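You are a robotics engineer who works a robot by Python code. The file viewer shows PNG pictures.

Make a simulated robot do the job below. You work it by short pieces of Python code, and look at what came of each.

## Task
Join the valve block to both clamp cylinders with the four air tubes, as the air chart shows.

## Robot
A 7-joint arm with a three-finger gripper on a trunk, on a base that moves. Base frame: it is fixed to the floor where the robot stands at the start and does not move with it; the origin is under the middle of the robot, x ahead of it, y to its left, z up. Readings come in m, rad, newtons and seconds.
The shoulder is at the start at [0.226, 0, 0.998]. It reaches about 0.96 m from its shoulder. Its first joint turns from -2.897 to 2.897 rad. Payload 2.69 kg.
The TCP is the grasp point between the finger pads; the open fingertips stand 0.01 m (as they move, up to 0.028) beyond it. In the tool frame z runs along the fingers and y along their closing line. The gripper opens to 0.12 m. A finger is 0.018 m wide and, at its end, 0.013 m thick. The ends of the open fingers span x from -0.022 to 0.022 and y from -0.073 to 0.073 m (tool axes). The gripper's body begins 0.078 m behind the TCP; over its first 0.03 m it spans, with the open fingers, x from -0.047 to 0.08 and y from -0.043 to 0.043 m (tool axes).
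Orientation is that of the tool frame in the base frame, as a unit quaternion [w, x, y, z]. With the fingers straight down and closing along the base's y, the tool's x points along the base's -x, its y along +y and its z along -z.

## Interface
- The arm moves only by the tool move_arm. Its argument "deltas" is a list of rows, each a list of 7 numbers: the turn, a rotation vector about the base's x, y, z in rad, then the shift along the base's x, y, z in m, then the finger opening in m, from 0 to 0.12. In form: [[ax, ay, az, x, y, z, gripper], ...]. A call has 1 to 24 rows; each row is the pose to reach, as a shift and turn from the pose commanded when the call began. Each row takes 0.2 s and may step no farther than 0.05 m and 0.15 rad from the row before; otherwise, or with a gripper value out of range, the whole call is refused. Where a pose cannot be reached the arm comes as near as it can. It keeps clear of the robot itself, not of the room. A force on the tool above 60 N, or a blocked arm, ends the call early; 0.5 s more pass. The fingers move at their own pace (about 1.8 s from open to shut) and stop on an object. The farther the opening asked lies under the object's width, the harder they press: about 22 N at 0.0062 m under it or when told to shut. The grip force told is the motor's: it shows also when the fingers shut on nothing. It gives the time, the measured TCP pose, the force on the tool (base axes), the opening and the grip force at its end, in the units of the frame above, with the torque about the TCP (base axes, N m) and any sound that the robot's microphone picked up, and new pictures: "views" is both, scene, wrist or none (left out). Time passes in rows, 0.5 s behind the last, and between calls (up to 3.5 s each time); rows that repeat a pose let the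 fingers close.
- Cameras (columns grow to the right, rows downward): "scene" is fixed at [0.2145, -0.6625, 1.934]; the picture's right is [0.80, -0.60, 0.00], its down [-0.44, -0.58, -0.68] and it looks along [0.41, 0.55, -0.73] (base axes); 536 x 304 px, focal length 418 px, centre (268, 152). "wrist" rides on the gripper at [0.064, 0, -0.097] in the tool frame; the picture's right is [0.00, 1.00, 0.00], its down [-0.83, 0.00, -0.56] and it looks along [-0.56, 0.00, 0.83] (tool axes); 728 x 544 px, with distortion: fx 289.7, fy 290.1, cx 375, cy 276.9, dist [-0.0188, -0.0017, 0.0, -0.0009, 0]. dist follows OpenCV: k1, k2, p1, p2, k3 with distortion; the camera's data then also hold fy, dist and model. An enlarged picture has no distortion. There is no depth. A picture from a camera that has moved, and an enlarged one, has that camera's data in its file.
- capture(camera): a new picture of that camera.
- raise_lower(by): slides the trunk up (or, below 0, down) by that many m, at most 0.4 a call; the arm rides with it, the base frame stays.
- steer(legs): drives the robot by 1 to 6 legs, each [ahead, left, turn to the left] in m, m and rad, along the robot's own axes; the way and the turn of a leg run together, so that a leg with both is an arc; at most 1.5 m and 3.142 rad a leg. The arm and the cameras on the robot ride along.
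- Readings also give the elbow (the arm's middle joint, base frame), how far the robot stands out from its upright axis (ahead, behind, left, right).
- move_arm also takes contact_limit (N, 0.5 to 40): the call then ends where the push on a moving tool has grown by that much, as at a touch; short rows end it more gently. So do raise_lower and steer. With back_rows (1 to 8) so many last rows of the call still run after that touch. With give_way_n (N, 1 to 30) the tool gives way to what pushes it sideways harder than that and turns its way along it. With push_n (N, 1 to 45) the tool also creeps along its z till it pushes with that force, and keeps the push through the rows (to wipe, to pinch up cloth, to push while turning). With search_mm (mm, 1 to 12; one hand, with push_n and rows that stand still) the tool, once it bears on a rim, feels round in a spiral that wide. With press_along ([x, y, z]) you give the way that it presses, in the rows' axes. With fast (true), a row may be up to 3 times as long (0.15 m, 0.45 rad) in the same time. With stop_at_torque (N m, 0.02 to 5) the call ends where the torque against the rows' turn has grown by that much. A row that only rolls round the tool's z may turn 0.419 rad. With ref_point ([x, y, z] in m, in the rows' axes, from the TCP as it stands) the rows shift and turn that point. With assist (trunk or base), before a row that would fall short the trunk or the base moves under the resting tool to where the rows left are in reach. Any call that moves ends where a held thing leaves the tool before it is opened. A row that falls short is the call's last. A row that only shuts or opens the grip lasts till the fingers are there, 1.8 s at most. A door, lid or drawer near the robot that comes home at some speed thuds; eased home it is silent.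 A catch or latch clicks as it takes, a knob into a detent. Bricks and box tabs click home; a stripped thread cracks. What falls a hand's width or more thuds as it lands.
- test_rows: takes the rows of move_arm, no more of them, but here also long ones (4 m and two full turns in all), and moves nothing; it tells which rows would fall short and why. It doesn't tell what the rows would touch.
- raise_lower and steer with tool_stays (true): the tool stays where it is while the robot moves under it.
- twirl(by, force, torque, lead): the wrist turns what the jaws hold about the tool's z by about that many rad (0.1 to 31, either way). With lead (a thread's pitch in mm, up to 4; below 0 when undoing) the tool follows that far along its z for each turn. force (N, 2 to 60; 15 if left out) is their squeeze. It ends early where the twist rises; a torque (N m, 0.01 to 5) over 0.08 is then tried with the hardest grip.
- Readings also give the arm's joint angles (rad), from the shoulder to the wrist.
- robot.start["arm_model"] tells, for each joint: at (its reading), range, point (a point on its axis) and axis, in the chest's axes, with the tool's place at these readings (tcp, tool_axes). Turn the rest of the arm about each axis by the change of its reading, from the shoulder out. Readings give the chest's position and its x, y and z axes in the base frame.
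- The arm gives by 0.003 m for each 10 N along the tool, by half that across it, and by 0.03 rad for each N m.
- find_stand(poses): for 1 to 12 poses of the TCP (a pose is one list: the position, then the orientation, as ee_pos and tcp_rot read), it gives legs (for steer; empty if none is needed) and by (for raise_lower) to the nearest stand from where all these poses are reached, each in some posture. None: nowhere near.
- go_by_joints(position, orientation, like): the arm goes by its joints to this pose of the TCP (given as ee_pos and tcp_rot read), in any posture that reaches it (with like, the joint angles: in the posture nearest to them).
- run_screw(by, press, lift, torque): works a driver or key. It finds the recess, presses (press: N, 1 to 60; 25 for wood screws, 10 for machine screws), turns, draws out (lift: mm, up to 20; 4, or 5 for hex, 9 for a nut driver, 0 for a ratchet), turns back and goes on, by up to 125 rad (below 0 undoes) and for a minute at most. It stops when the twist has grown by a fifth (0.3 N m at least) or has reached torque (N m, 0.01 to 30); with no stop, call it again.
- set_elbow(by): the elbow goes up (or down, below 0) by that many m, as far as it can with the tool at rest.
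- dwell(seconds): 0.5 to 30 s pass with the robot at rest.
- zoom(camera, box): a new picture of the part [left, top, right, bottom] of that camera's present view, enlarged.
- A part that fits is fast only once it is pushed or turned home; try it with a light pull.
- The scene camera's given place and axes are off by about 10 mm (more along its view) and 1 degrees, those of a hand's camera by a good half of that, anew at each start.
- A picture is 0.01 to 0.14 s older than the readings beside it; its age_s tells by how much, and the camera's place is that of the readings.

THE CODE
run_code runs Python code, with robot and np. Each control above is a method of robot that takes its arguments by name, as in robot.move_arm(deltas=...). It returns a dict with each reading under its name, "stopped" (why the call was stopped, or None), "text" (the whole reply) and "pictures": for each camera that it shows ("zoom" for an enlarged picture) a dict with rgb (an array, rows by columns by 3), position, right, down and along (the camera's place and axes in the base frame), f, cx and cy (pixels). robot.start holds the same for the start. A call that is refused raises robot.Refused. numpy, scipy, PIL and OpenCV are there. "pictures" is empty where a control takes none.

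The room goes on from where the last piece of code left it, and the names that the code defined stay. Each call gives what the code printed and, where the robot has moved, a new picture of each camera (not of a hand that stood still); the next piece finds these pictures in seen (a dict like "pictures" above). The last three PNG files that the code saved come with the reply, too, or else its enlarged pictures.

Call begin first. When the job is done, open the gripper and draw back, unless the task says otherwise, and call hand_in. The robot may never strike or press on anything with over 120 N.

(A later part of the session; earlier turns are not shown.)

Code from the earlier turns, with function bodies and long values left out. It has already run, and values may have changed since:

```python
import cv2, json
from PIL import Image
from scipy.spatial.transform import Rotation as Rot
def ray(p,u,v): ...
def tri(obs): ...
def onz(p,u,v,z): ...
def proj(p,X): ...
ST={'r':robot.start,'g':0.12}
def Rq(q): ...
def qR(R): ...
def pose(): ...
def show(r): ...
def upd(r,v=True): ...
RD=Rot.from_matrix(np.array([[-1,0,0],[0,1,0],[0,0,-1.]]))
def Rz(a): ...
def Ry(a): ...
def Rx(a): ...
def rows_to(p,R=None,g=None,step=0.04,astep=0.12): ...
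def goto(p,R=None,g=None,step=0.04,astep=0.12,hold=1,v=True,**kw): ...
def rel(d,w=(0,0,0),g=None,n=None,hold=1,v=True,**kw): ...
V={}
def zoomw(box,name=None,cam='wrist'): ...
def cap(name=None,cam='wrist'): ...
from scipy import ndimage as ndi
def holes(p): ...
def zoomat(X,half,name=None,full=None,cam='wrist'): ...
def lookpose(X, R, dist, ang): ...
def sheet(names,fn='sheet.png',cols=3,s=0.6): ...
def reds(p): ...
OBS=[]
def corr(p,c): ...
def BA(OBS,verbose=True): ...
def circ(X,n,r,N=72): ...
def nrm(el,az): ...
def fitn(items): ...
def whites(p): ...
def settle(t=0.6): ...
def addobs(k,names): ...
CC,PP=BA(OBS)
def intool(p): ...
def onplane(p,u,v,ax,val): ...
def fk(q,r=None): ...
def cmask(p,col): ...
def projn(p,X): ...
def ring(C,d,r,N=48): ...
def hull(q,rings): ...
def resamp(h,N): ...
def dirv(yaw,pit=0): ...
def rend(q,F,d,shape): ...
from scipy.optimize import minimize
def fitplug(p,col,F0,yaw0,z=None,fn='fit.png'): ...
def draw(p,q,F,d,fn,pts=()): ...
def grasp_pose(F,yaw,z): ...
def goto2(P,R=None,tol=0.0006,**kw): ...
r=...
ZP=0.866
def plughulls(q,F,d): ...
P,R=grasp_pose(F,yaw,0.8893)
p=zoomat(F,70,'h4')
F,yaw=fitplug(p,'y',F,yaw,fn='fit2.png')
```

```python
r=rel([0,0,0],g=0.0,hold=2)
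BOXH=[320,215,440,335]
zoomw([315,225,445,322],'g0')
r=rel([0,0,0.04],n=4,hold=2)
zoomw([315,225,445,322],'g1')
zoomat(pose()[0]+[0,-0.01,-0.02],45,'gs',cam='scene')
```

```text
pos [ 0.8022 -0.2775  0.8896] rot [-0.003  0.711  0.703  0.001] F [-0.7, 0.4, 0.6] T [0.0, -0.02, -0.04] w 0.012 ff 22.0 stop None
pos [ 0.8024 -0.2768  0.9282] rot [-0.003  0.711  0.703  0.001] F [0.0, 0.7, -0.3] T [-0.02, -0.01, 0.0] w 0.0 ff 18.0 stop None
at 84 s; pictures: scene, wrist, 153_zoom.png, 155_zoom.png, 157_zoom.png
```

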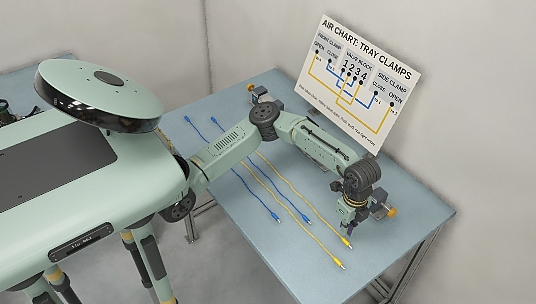

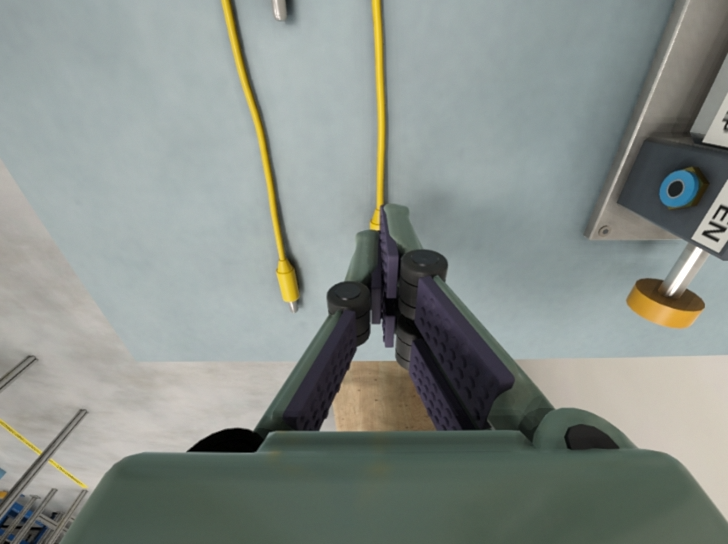

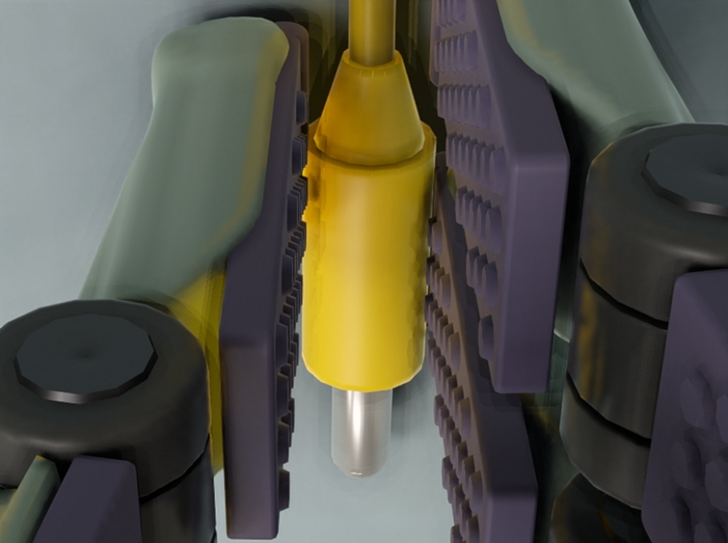

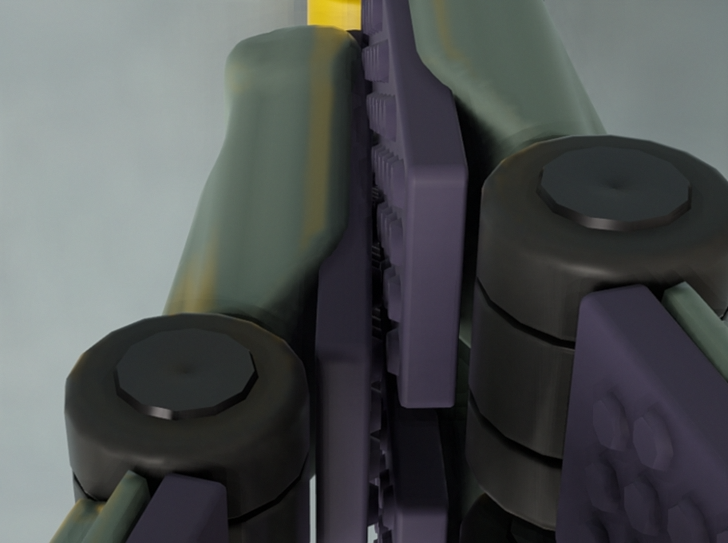

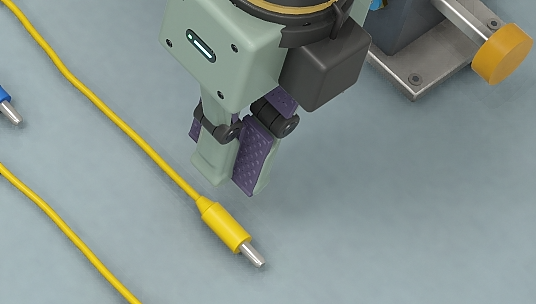

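```python
r=rel([0,0,0],g=0.024,hold=1);settle()
p=zoomat(F,70,'h');F,yaw=fitplug(p,'y',F,yaw);print(F,yaw)
P,R=grasp_pose(F,yaw,0.8915)
goto2(P,R)
p=zoomat(F,70,'h');F,yaw=fitplug(p,'y',F,yaw);print(F,yaw,pose()[1].inv().apply(F-pose()[0]))
rel([0,0,0],g=0.016)
for i in range(12):
    r=rel([0,0,-0.001],hold=3)
    if r['contact_force'][2]>3:break
p=zoomat(F,70,'h');F,yaw=fitplug(p,'y',F,yaw);print(F,yaw,pose()[1].inv().apply(F-pose()[0]))
zoomat(pose()[0]+[0,-0.01,-0.02],45,'gs',cam='scene')
Image.fromarray(V['gs']['rgb']).save('gs.png')
```

```text
pos [ 0.8023 -0.2768  0.9282] rot [-0.003  0.711  0.703  0.001] F [-0.6, 0.0, -0.2] T [-0.01, 0.04, 0.05] w 0.0241 ff 0.1 stop None
[ 0.802  -0.3007  0.866 ] -91.08349608867718
pos [ 0.8024 -0.2753  0.8939] rot [ 0.     0.714  0.7   -0.003] F [-1.1, -0.4, -1.3] T [0.0, 0.01, 0.0] w 0.0241 ff 0.0 stop None
pos [ 0.8029 -0.2781  0.8914] rot [0.    0.714 0.7   0.002] F [-0.1, 0.0, -0.2] T [-0.01, 0.02, 0.0] w 0.0241 ff 0.0 stop None
[ 0.8015 -0.3004  0.866 ] -91.01344999595685 [-0.0224 -0.001   0.0253]
pos [ 0.8024 -0.2782  0.8916] rot [0.    0.714 0.7   0.002] F [0.5, 1.2, 0.3] T [-0.02, 0.0, -0.01] w 0.0158 ff 0.0 stop None
pos [ 0.8026 -0.2773  0.8907] rot [0.    0.714 0.7   0.002] F [0.4, 0.9, -0.3] T [0.0, 0.0, -0.01] w 0.0158 ff 0.1 stop None
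pos [ 0.8023 -0.2792  0.8894] rot [0.    0.714 0.7   0.002] F [-1.0, 0.3, -0.4] T [-0.02, 0.01, 0.01] w 0.0158 ff 0.0 stop None
pos [ 0.8042 -0.2772  0.8889] rot [-0.001  0.714  0.7    0.003] F [-0.6, 0.1, -0.7] T [-0.01, 0.03, 0.01] w 0.0158 ff 0.1 stop None
pos [ 0.8026 -0.2772  0.8875] rot [0.    0.714 0.7   0.002] F [-0.2, 0.6, 1.3] T [-0.04, -0.02, 0.01] w 0.0158 ff 0.1 stop None
pos [ 0.8026 -0.2772  0.8874] rot [0.    0.714 0.7   0.002] F [0.6, 1.3, 2.1] T [-0.06, 0.01, 0.01] w 0.0158 ff 0.0 stop None
pos [ 0.8026 -0.2771  0.8874] rot [0.    0.714 0.7   0.002] F [0.4, 1.3, 7.7] T [-0.04, 0.02, 0.01] w 0.0158 ff 0.1 stop None
[ 0.8008 -0.3008  0.866 ] -91.02116526591377 [-0.0238 -0.0014  0.0213]
at 95 s; pictures: scene, wrist, fit.png, gs.png
```

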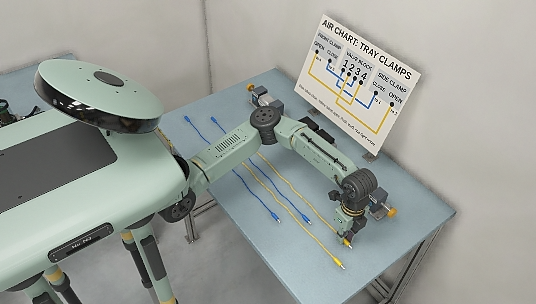

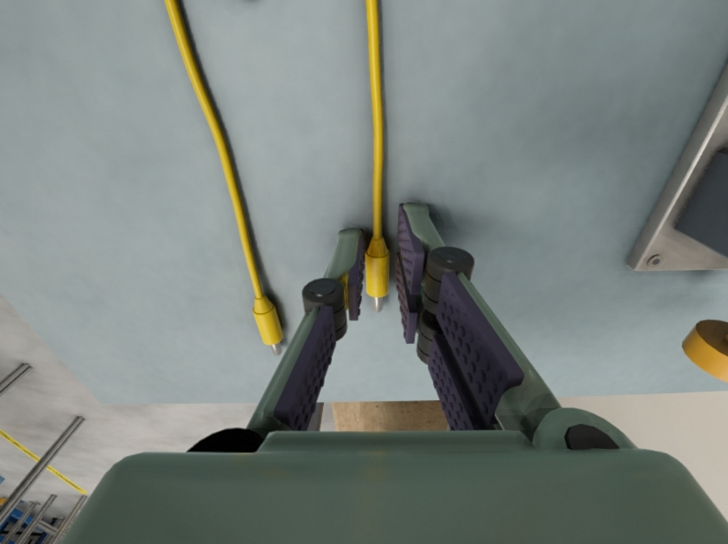

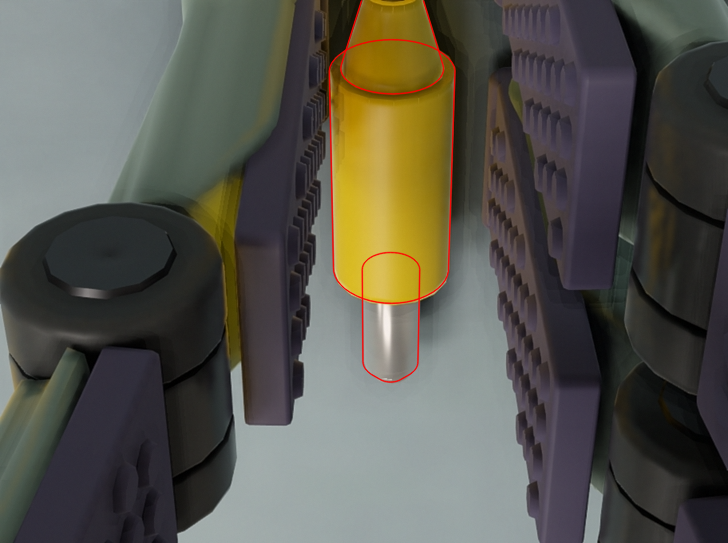

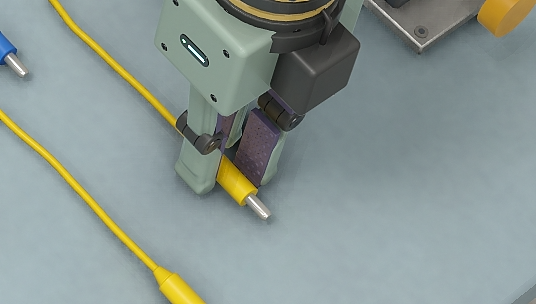

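```python
r=rel([0,0,0],g=0.0,hold=2)
zoomw([315,225,445,322],'g0')
r=rel([0,0,0.012],n=4,hold=2);settle(1.5);show(ST['r'])
zoomw([315,225,445,322],'g1')
zoomat(pose()[0]+[0,-0.01,-0.02],45,'gs',cam='scene')
```

```text
pos [ 0.8028 -0.2767  0.8866] rot [-0.001  0.713  0.701  0.   ] F [0.9, -0.2, 3.9] T [-0.04, -0.09, 0.01] w 0.0119 ff 19.9 stop None
pos [ 0.8039 -0.2791  0.898 ] rot [-0.002  0.713  0.701 -0.001] F [0.1, 0.3, -0.1] T [0.01, 0.02, -0.05] w 0.0119 ff 19.7 stop None
pos [ 0.8039 -0.279   0.8978] rot [-0.002  0.713  0.701 -0.001] F [0.2, 0.4, 0.4] T [-0.02, 0.02, 0.02] w 0.0119 ff 20.0 stop None
at 99 s; pictures: scene, wrist, 183_zoom.png, 186_zoom.png, 188_zoom.png
```

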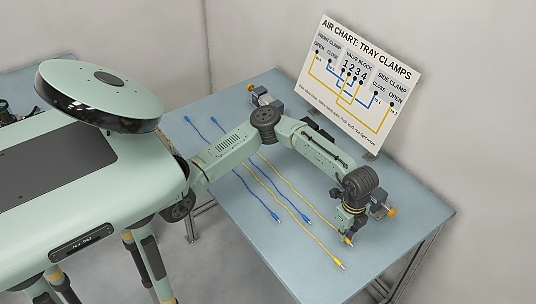

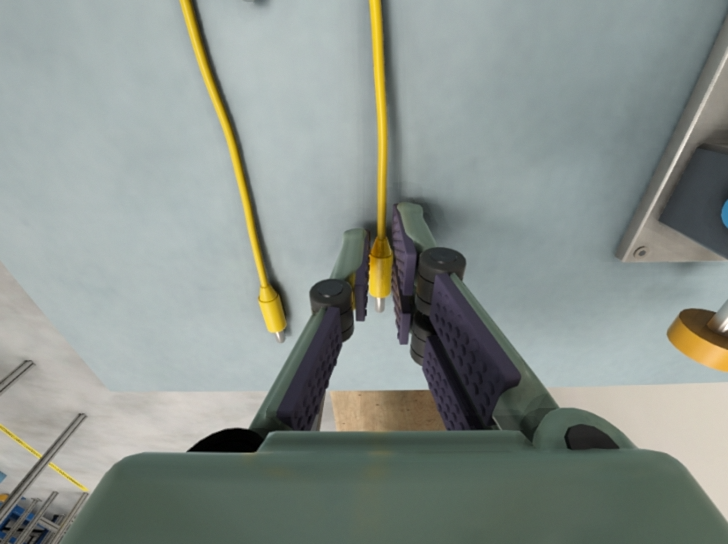

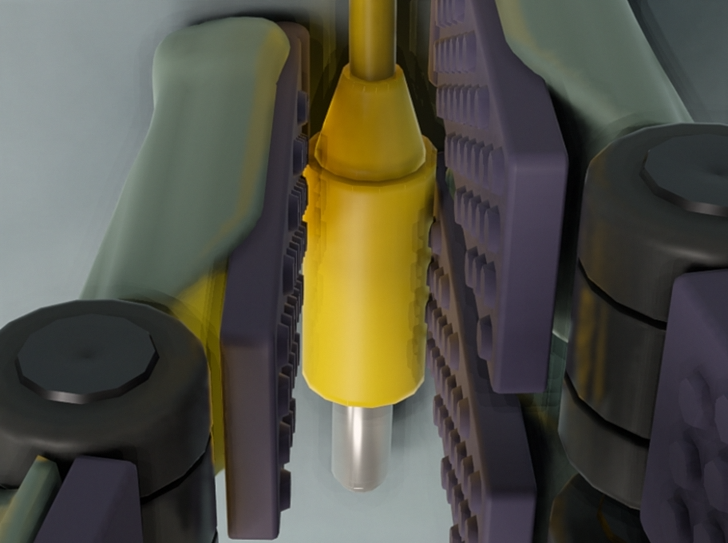

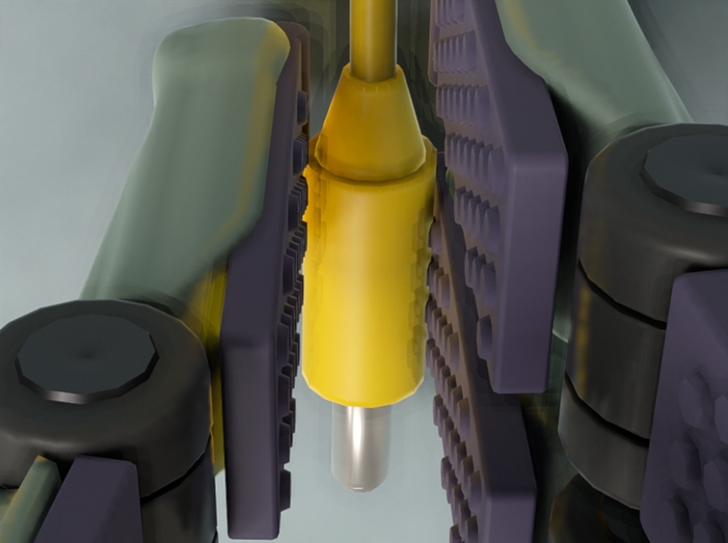

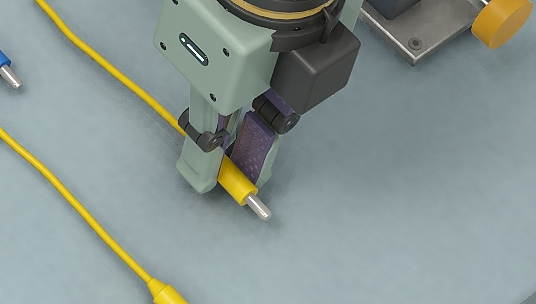

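```python
def inhand(col,zt,name='ih',fn='ih.png',x0=None):
    p=zoomw([315,225,445,322],name);return inhand_fit(p,col,zt,fn,x0)
def inhand_fit(p,col,zt,fn='ih.png',x0=None):
    q=intool(p);m=cmask(p,col)
    # keep only the strip between the pads
    m=cv2.morphologyEx(m.astype(np.uint8),cv2.MORPH_OPEN,np.ones((25,25),np.uint8))>0
    sd=ndi.distance_transform_edt(m)-ndi.distance_transform_edt(~m);W=np.clip(sd-0.5*np.sign(sd),-8,8)
    def par(x):
        d=-dirv(x[2]);return np.array([x[0]/1000,x[1]/1000,zt]),d
    def cost(x):return -W[rend(q,*par(x),m.shape)].sum()
    x0=np.array([-23,0.5,0.]) if x0 is None else x0
    o=minimize(cost,x0,method='Nelder-Mead',options=dict(initial_simplex=x0+np.vstack([np.zeros(3),np.diag([1.5,1,3])]),xatol=.02,fatol=1))
    Ft,dt=par(o.x);draw(p,q,Ft,dt,fn);return Ft,dt
ZT=V['g0']['tcp'][0][2]-ZP
print(ZT,inhand_fit(V['g0'],'y',ZT),inhand_fit(V['g1'],'y',ZT))
Ft,dt=inhand_fit(V['g1'],'y',ZT)
AX=dirv(0.2)
def tip_pose(port,gap,R=None):
    R=R or Rz(0.2)*RD
    return PP[port]-gap*AX-R.apply(Ft+0.014*dt),R
P,R=tip_pose('SO',0.02);print(P)
r=goto([0.81,-0.272,0.93],step=0.015)
r=goto([0.85,P[1],P[2]],R,step=0.015,astep=0.1)
goto2(P,R,step=0.01)
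print(inhand('y',ZT))
zoomw([300,240,460,400],'pre')
zoomat(PP['SO']-[0.02,0,0],45,'gs',cam='scene')
```

```text
0.020600000000000063 (array([-0.0234,  0.0017,  0.0206]), array([-0.9999, -0.0164, -0.    ])) (array([-0.0223, -0.0006,  0.0206]), array([-0.9999, -0.015 , -0.    ]))
[ 0.8804 -0.2461  0.9253]
pos [ 0.809  -0.2693  0.9297] rot [-0.002  0.713  0.701 -0.001] F [0.3, -0.3, 0.1] T [0.0, -0.02, 0.0] w 0.0119 ff 19.1 stop None
pos [ 0.8504 -0.2484  0.9257] rot [-0.001 -0.004  1.     0.   ] F [0.2, -0.4, 1.2] T [0.01, -0.02, 0.02] w 0.0119 ff 20.4 stop None
pos [ 0.8815 -0.2446  0.9244] rot [-0.002 -0.003  1.     0.001] F [0.2, 0.1, -0.6] T [-0.02, 0.06, -0.06] w 0.0119 ff 19.9 stop None
pos [ 0.8791 -0.246   0.9247] rot [-0.001 -0.005  1.     0.001] F [-0.5, 0.2, 0.4] T [0.01, 0.01, -0.01] w 0.0119 ff 19.7 stop None
(array([-0.0248,  0.0007,  0.0206]), array([-0.9994, -0.034 , -0.    ]))
at 107 s; pictures: scene, wrist, ih.png
```

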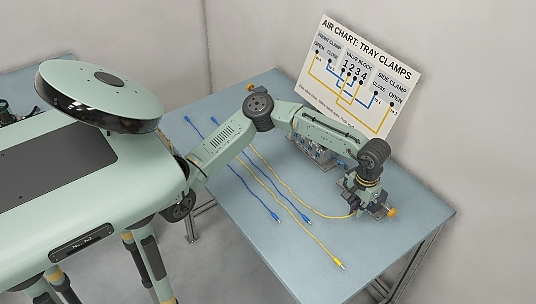

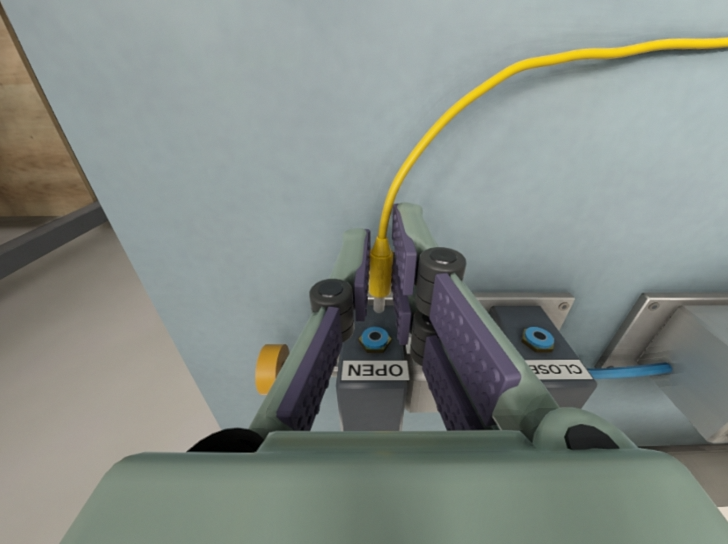

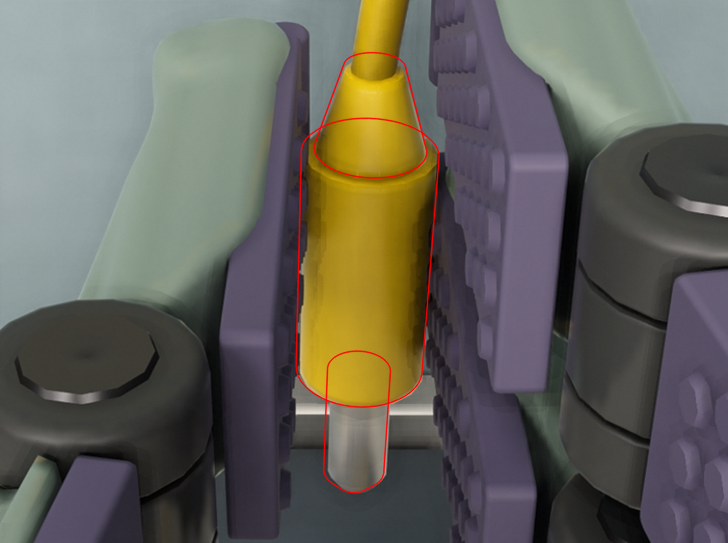

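```python
Ts=[]
for k in [f'k{i}' for i in range(9)]+['F0','F1','F2','S0','S1','S2','fing']:
    p=V[k];P_,R_=p['tcp'];Ri=R_.inv()
    Ts.append(np.r_[Ri.apply(p['position']-P_),Ri.apply(p['right']),Ri.apply(p['down']),Ri.apply(p['along'])])
Ts=np.array(Ts);print(np.median(Ts,0),Ts.std(0))
TM=np.median(Ts,0)
def intool(p):
    t=dict(p);t['position'],t['right'],t['down'],t['along']=TM.reshape(4,3);return corr(t,CC)
def tcp_of(p):
    Rc=np.c_[p['right'],p['down'],p['along']];Rt=TM.reshape(4,3)[1:].T
    R=Rot.from_matrix(Rc@np.linalg.inv(Rt));return np.array(p['position'])-R.apply(TM[:3]),R
for k in ['g0','g1','ih']:print(k,tcp_of(V[k])[0],inhand_fit(V[k],'y',ZT))
print(holes(V['pre']))
Image.fromarray(V['pre']['rgb']).save('pre.png');Image.fromarray(V['gs']['rgb']).save('gs.png')
```

```text
[ 0.0626 -0.     -0.0968  0.0041  1.      0.0006 -0.8308  0.0032 -0.5566 -0.5566  0.0017  0.8308] [0.0008 0.0008 0.0007 0.0008 0.     0.0014 0.0009 0.0012 0.0013 0.0013 0.0012 0.0009]
g0 [ 0.8051 -0.2749  0.8868] (array([-0.0252, -0.0006,  0.0206]), array([-0.9999, -0.0144, -0.    ]))
g1 [ 0.804  -0.2758  0.8981] (array([-0.0251, -0.0006,  0.0206]), array([-0.9999, -0.0163, -0.    ]))
ih [ 0.8792 -0.2443  0.924 ] (array([-0.0252, -0.0009,  0.0206]), array([-0.9995, -0.0309, -0.    ]))
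[{'u': np.float64(346.8829078801332), 'v': np.float64(324.50554938956714), 'ax': array([14.3366, 20.0428]), 'C': array([[100.4232,   0.5212],
       [  0.5212,  51.39  ]])}]
at 107 s; pictures: ih.png, pre.png, gs.png
```

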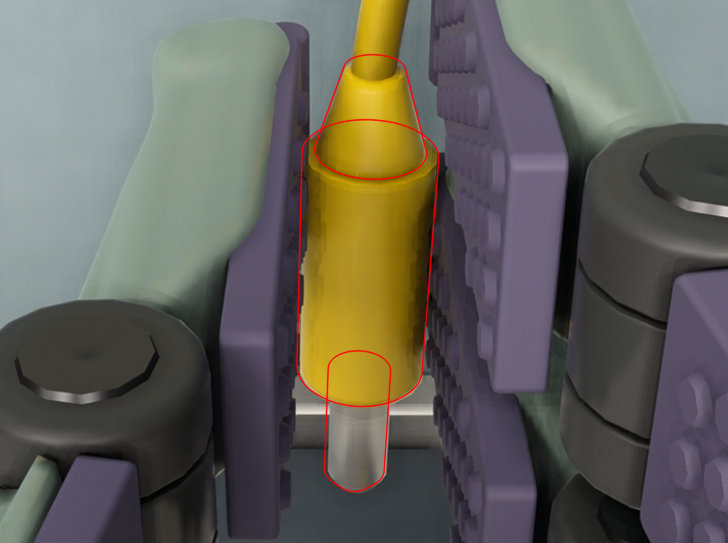

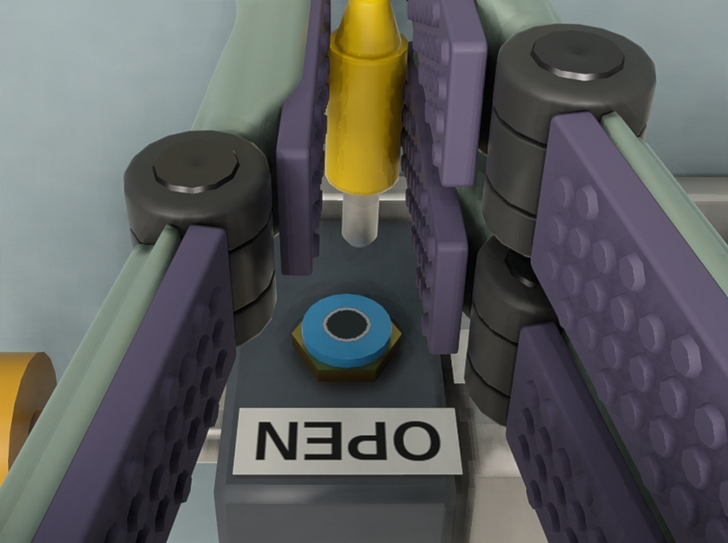

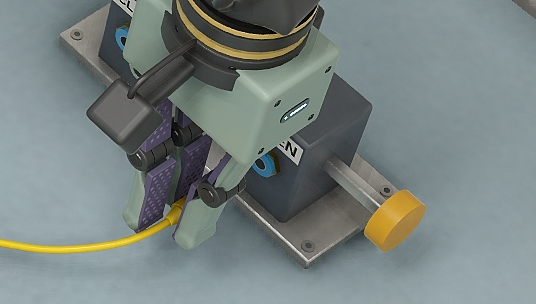

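```python
def BAtest(mode):
    global V
    V0=V;V=dict(V0)
    for k in set(o[0] for o in OBS):
        p=dict(V0[k]);P_,R_=p['tcp'];T=TM.reshape(4,3)
        pos=P_+R_.apply(T[0])
        if mode=='tcp':
            p['position']=pos;p['right'],p['down'],p['along']=R_.apply(T[1:])
        if mode=='avg':
            p['position']=(pos+p['position'])/2
            for kk,a in zip(('right','down','along'),R_.apply(T[1:])):p[kk]=(p[kk]+a)/2
        V[k]=p
    out=BA(OBS,False);V=V0;return out
for m in ('cam','tcp','avg'):
    c,P_=BAtest(m);print(m,P_['1'],P_['SO'],P_['FO'])
def collar(p,h):
    # ellipse of the collar's front face, from its width through the hole centre
    hsv=cv2.cvtColor(p['rgb'],cv2.COLOR_RGB2HSV).astype(float)
    v=int(h['v']);row=hsv[v-1:v+2].mean(0);u=int(h['u']);a=h['ax'][1]
    b=p['rgb'][v-1:v+2].astype(float).mean(0);s=b[:,2]-b[:,0]
    out=[]
    for sg in(-1,1):
        i=u+sg*int(a*1.6);ref=s[i]
        while s[i]>ref/2:i+=sg
        out.append(i-sg*(ref/2-s[i])/(s[i-sg]-s[i])+.5)
    return out
for k in ['k0','k4','k5','b1_v']:
    q=corr(V[k],CC)
    for n,h in zip('4321',holes(V[k])[-4:]):
        if n in '23':
            l,r_=collar(V[k],h);z=(PP[n]-q['position'])@q['along'];print(k,n,(r_-l)*z/q['f'],2*h['ax'][1]*z/q['f'])
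p=V['pre'];h=holes(p)[0];t=intool(p);l,r_=collar(p,h)
H=onplane(t,h['u'],h['v'],2,0.0198);z=(H-t['position'])@t['along'];print(H,(r_-l)*z/t['f'],2*h['ax'][1]*z/t['f'])
Ft,dt=inhand_fit(V['g1'],'y',ZT);print(Ft+0.014*dt)
```

```text
c [-0.0093  0.0047  0.0058 -0.0042 -0.0014 -0.0087] sd [0.0017 0.0018 0.0008 0.0005 0.0005 0.0002] rms mm 0.5361363264537812
cam [0.9357 0.1232 0.9053] [ 0.9367 -0.2467  0.9047] [0.9343 0.3732 0.9053]
c [-0.0047  0.0034 -0.0004 -0.0041 -0.0006 -0.0095] sd [0.0017 0.0018 0.0008 0.0005 0.0005 0.0002] rms mm 0.5446147803502527
tcp [0.9361 0.1237 0.9035] [ 0.9384 -0.2473  0.9036] [0.9342 0.3727 0.9051]
c [-0.0069  0.004   0.0027 -0.0041 -0.001  -0.0091] sd [0.0017 0.0018 0.0008 0.0005 0.0005 0.0002] rms mm 0.3486369971805232
avg [0.9359 0.1235 0.9044] [ 0.9375 -0.247   0.9041] [0.9342 0.3729 0.9052]
k0 3 0.01568078296409176 0.007049461784076298
k0 2 0.015674091988089597 0.007102462324124388
k4 3 0.015602395478224835 0.007011590603926705
k4 2 0.01567962894796009 0.0070251374981724745
k5 3 0.01560581743604858 0.006992404791602716
k5 2 0.015631978477759857 0.006970510049821661
b1_v 3 0.015611750547226433 0.006976618254262433
b1_v 2 0.015641908902320204 0.007102905801949053
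[-0.0583 -0.0031  0.0198] 0.015693085114661127 0.007090406774625616
[-0.0391 -0.0008  0.0206]
at 107 s; pictures: ih.png
```

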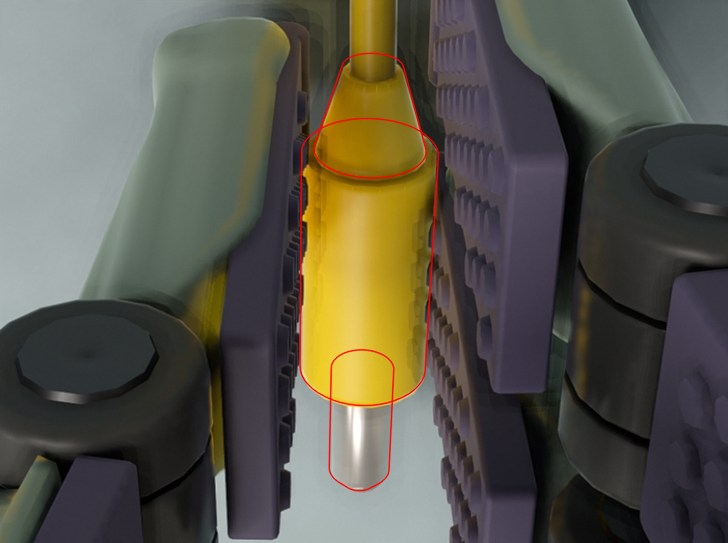

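```python
CC,PP=BAtest('avg')
DC=0.01564
def holeview(name='pre',fn='pre.png',zt=None):
    p=zoomw([315,262,445,359],name);t=intool(p);hs=holes(p)
    if not hs: Image.fromarray(p['rgb']).save(fn);return None
    h=min(hs,key=lambda h:abs(h['u']-364));l,r_=collar(p,h)
    z=DC*t['f']/(r_-l);o,d=ray(t,h['u'],h['v']);H=o+d*z/(d@t['along'])
    draw(p,t,Ft,dt,fn,[H]);return H
Ft,dt=inhand_fit(V['g1'],'y',0.0208);print(Ft)
r=rel([0.012,-0.0023,0.0012],n=4,hold=2);settle()
H=holeview();print(H,H-(Ft+0.014*dt))
```

```text
c [-0.0069  0.004   0.0027 -0.0041 -0.001  -0.0091] sd [0.0017 0.0018 0.0008 0.0005 0.0005 0.0002] rms mm 0.3486369971805232
[-0.0254 -0.0006  0.0208]
pos [ 0.8902 -0.2477  0.9253] rot [-0.001 -0.004  1.     0.002] F [0.4, 0.0, 0.5] T [0.01, 0.02, -0.03] w 0.0119 ff 19.0 stop None
[-0.0455 -0.0004  0.0192] [-0.0061  0.0003 -0.0016]
at 109 s; pictures: scene, wrist, ih.png, pre.png
```

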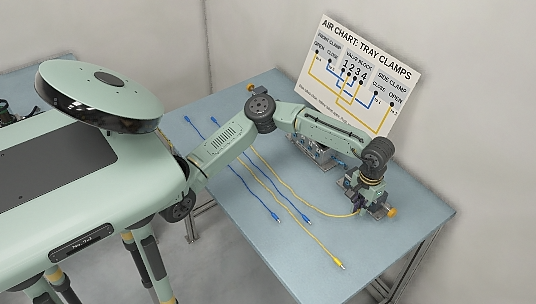

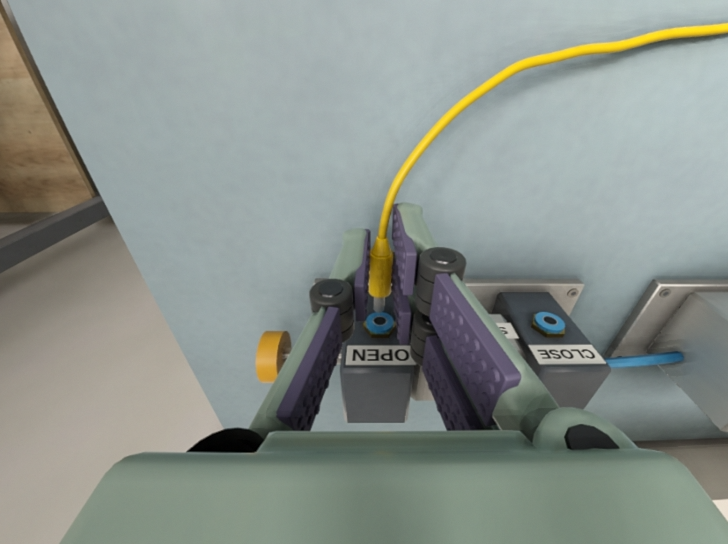

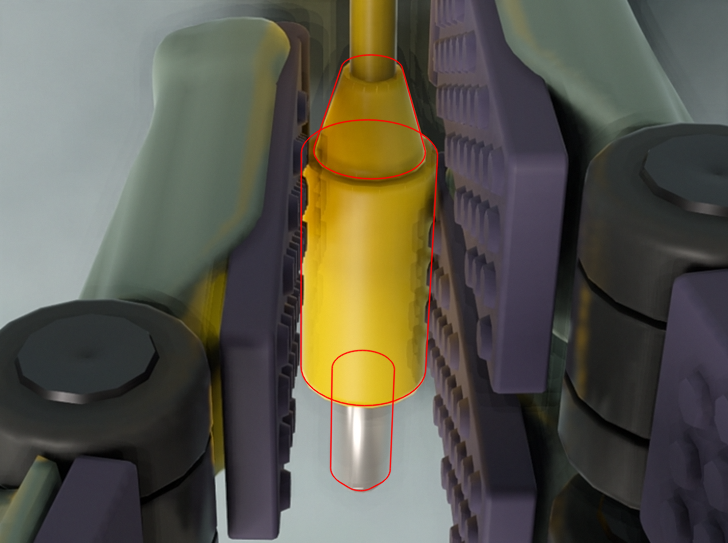

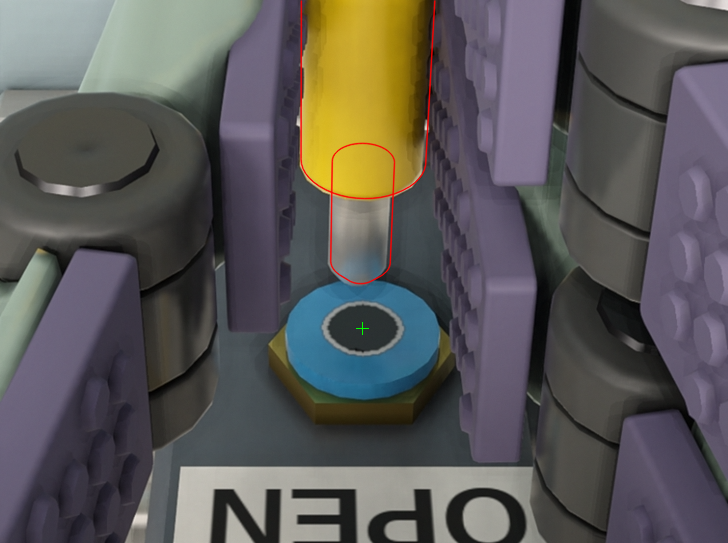

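```python
rel([0,0.0001,0.0005],hold=1)
r=rel([0.014,0,0],n=14,hold=0,contact_limit=5);print(r['text'])
H=holeview();print(H)
```

```text
pos [ 0.8916 -0.2484  0.9264] rot [-0.002 -0.005  1.     0.002] F [0.2, 0.6, 0.1] T [-0.01, 0.04, -0.04] w 0.0119 ff 19.4 stop None
pos [ 0.902  -0.2451  0.9255] rot [-0.004 -0.005  1.     0.003] F [0.0, 0.6, 0.2] T [0.0, -0.01, -0.01] w 0.0119 ff 19.7 stop stopped in row 13: the force on the tool changed by as much as was asked; the commanded pose now lies on the row's line, as far along as the tool got
clock: 113.1
ee_pos: [0.902, -0.2451, 0.9255]
tcp_rot: [-0.004, -0.005, 1.0, 0.003]
contact_force: [0.0, 0.6, 0.2]
torque: [0.0, -0.01, -0.01]
width: 0.0119
finger_force: 19.7
joint angles: [-0.169, 1.897, 1.518, 1.415, -1.892, -1.676, -1.278]
elbow: [0.7638, 0.0821, 1.1146]
joints allow a turn about the tool's z of: [4.189, -1.745]
trunk travel left (down, up): [-0.575, 0.038]
robot x, y, heading: [0.1954, 0.0598, 0.001]
stands out: [0.752, 0.306, 0.306, 0.354]
chest position: [0.3244, 0.0598, 0.9987]
chest axes: [[1.0, 0.0022, 0.0], [-0.0022, 1.0, 0.0], [0.0, 0.0, 1.0]]
stopped in row 13: the force on the tool changed by as much as was asked; the commanded pose now lies on the row's line, as far along as the tool got
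None
at 113 s; pictures: scene, wrist, pre.png
```

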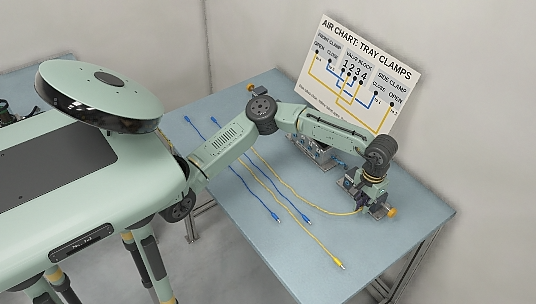

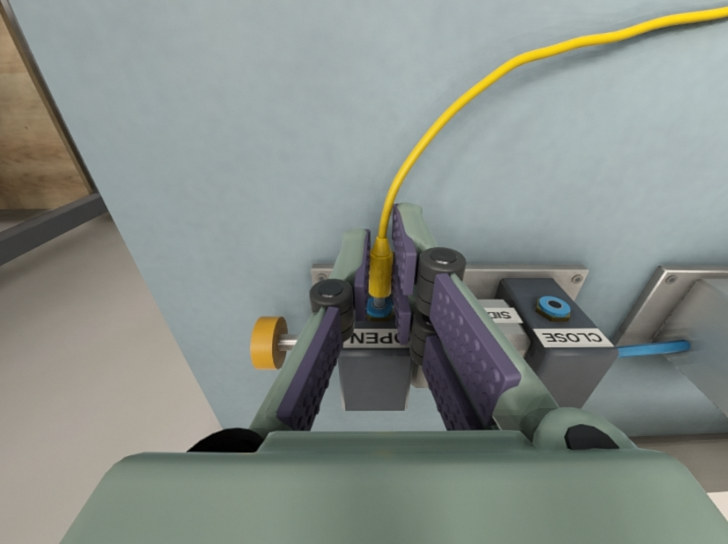

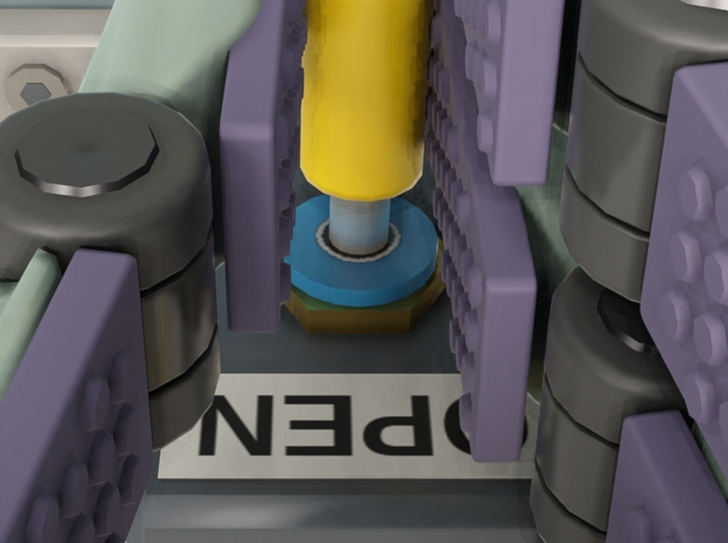

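```python
def snd(r):
    return [l for l in r['text'].split('\n') if any(w in l.lower() for w in('sound','click','heard','thud'))]
for i in range(10):
    r=rel([0.0015,0,0],hold=3);print(snd(r))
    if r['contact_force'][0]<-20 or r['stopped'] or snd(r):break
H=holeview()
```

```text
pos [ 0.9019 -0.2453  0.9254] rot [-0.001 -0.006  1.     0.   ] F [-5.9, 3.1, 1.0] T [0.05, 0.07, 0.09] w 0.0119 ff 19.3 stop None
[]
pos [ 0.9033 -0.2479  0.9272] rot [-0.001 -0.006  1.     0.   ] F [-3.2, 1.8, -0.6] T [0.06, 0.07, 0.06] w 0.0119 ff 19.3 stop None
[]
pos [ 0.9054 -0.2467  0.9256] rot [-0.001 -0.006  1.     0.   ] F [-4.6, 2.2, 0.3] T [0.04, 0.12, 0.06] w 0.0119 ff 20.2 stop None
[]
pos [ 0.9056 -0.2467  0.9256] rot [-0.002 -0.006  1.     0.   ] F [-4.4, 1.9, -0.1] T [0.04, 0.12, 0.06] w 0.0119 ff 20.0 stop None
[]
pos [ 0.906  -0.2465  0.9262] rot [-0.004 -0.005  1.     0.   ] F [-7.5, 2.2, 0.0] T [0.08, 0.17, 0.08] w 0.0119 ff 19.2 stop None
[]
pos [ 0.9071 -0.2463  0.9263] rot [-0.005 -0.005  1.     0.   ] F [-10.6, 3.8, 0.7] T [0.05, 0.17, 0.09] w 0.0119 ff 19.7 stop None
[]
pos [ 0.9076 -0.2463  0.9264] rot [-0.007 -0.006  1.     0.   ] F [-12.5, 3.4, -1.1] T [0.08, 0.24, 0.1] w 0.0119 ff 19.7 stop None
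[]
pos [ 0.91   -0.2458  0.9259] rot [-0.004 -0.005  1.     0.001] F [-10.7, 2.6, 0.8] T [0.06, 0.18, 0.07] w 0.0119 ff 19.4 stop None
[]
pos [ 0.9115 -0.247   0.9267] rot [-0.005 -0.005  1.     0.001] F [-9.6, 3.1, -0.9] T [0.06, 0.2, 0.11] w 0.0119 ff 19.8 stop None
['heard: snap']
at 121 s; pictures: scene, wrist, pre.png
```

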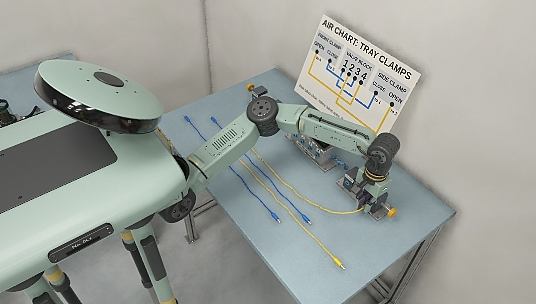

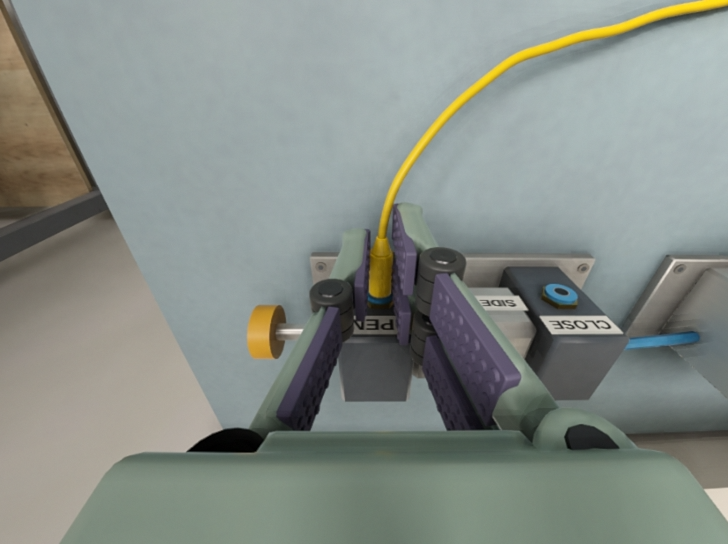

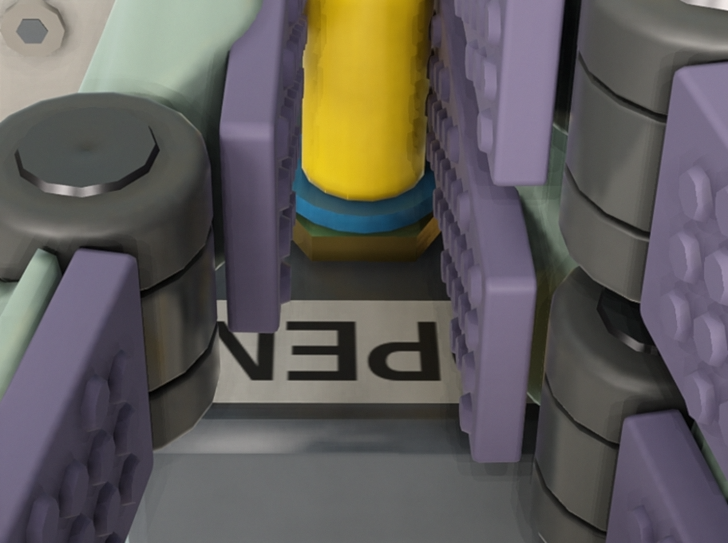

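```python
for i in range(4):
    r=rel([0.001,0,0],hold=3);print(snd(r))
    if r['contact_force'][0]<-16:break
zoomw([315,262,445,359],'in0')
for i in range(12):
    r=rel([-0.0015,0,0],hold=3);print(snd(r))
    if r['contact_force'][0]>4.5:break
zoomw([315,262,445,359],'in1')
```

```text
pos [ 0.9117 -0.2471  0.9267] rot [-0.006 -0.005  1.     0.002] F [-11.9, 2.6, -1.1] T [0.06, 0.29, 0.12] w 0.0119 ff 19.7 stop None
[]
pos [ 0.9118 -0.2473  0.9268] rot [-0.006 -0.006  1.     0.003] F [-15.4, 5.7, -0.5] T [0.13, 0.34, 0.15] w 0.0119 ff 19.5 stop None
[]
pos [ 0.9118 -0.2472  0.9269] rot [-0.007 -0.006  1.     0.002] F [-16.2, 3.8, -1.0] T [0.08, 0.36, 0.13] w 0.0119 ff 19.6 stop None
[]
pos [ 0.9118 -0.2473  0.9268] rot [-0.006 -0.006  1.     0.003] F [-15.6, 5.5, 0.8] T [0.12, 0.35, 0.21] w 0.0119 ff 19.4 stop None
[]
pos [ 0.9117 -0.2473  0.9267] rot [-0.005 -0.005  1.     0.002] F [-9.2, 2.4, -1.0] T [0.07, 0.31, 0.12] w 0.0119 ff 19.2 stop None
[]
pos [ 0.9116 -0.2472  0.9265] rot [-0.003 -0.006  1.     0.001] F [-6.6, 3.6, 0.5] T [0.11, 0.17, 0.11] w 0.0119 ff 19.5 stop None
[]
pos [ 0.9115 -0.2472  0.9265] rot [-0.002 -0.006  1.     0.001] F [-2.9, 3.2, -0.6] T [0.1, 0.15, 0.07] w 0.0119 ff 19.9 stop None
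[]
pos [ 0.9115 -0.2472  0.9264] rot [-0.001 -0.006  1.     0.   ] F [-0.9, -0.3, -1.6] T [-0.02, 0.05, 0.05] w 0.0119 ff 20.1 stop None
[]
pos [ 0.9114 -0.2471  0.9263] rot [ 0.002 -0.006  1.    -0.001] F [3.2, 0.6, 0.1] T [0.03, -0.03, -0.01] w 0.0119 ff 20.1 stop None
[]
pos [ 0.911  -0.2471  0.9256] rot [ 0.003 -0.006  1.    -0.001] F [7.1, -0.6, -1.1] T [-0.02, -0.12, 0.01] w 0.0119 ff 19.0 stop None
[]
at 130 s; pictures: scene, wrist, 224_zoom.png, 232_zoom.png
```

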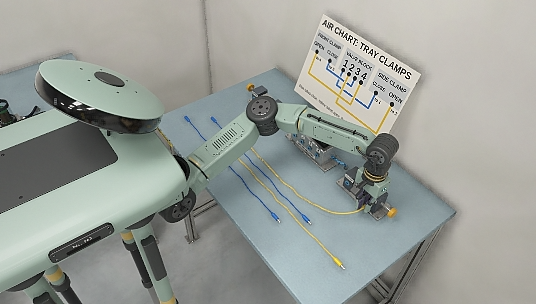

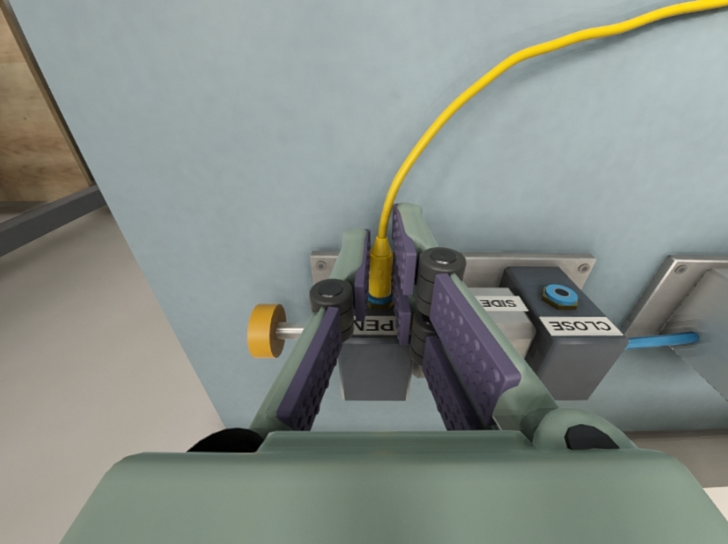

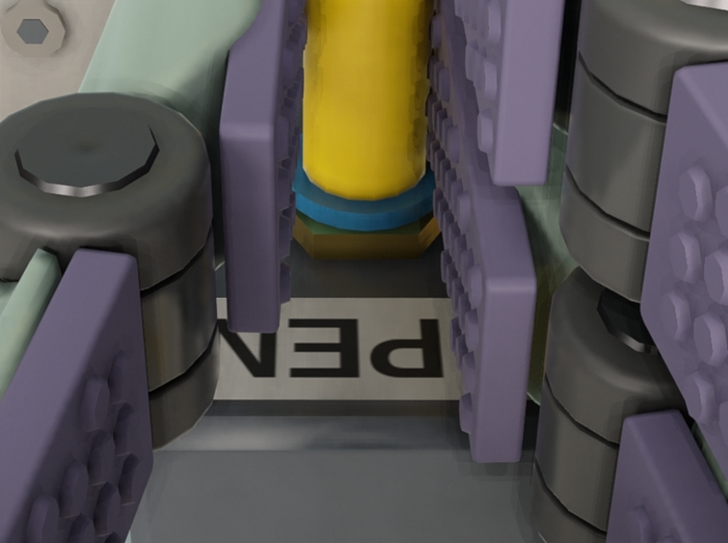

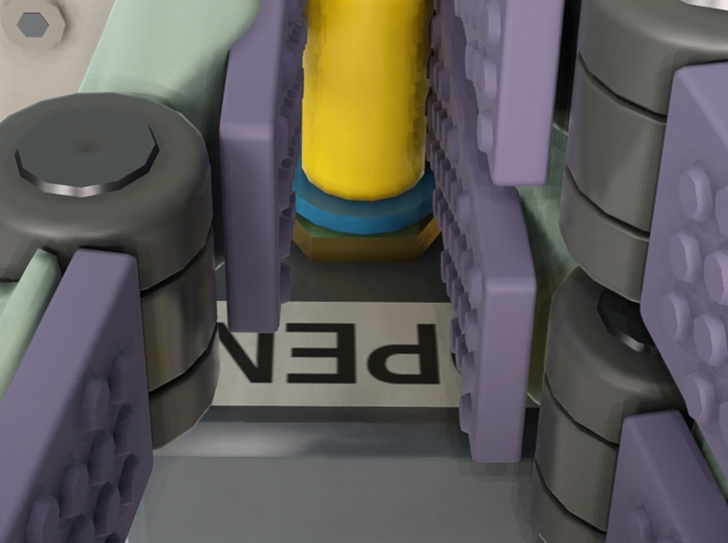

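```python
def release():
    rel([0,0,0],g=0.022,hold=1)
    rel([-0.004,0,0.012],n=3,hold=0,v=False)
    return rel([-0.01,0,0.06],n=4,hold=1)
rel([0.003,0,0],hold=2)
release()
zoomat(PP['SO']-[0.02,0,0],65,'done1')
goto([0.80,0.17,1.0],RD,g=0.06);settle();cap('s')
```

```text
pos [ 0.9112 -0.247   0.9259] rot [ 0.    -0.005  1.     0.   ] F [0.5, 1.4, -2.1] T [0.04, 0.06, 0.01] w 0.0119 ff 19.4 stop None
pos [ 0.9105 -0.2464  0.9262] rot [-0.001 -0.005  1.     0.   ] F [0.4, 0.8, -1.2] T [-0.02, 0.0, 0.01] w 0.0217 ff 0.0 stop None
pos [ 0.897  -0.2471  0.9977] rot [ 0.    -0.005  1.    -0.001] F [0.2, -0.1, -0.4] T [0.0, -0.01, 0.0] w 0.0217 ff 0.1 stop None
pos [0.7979 0.1684 1.0004] rot [0.    0.    1.    0.001] F [-1.0, 0.3, -0.6] T [0.0, -0.02, 0.03] w 0.0596 ff 0.0 stop None
at 137 s; pictures: scene, wrist, 239_zoom.png
```

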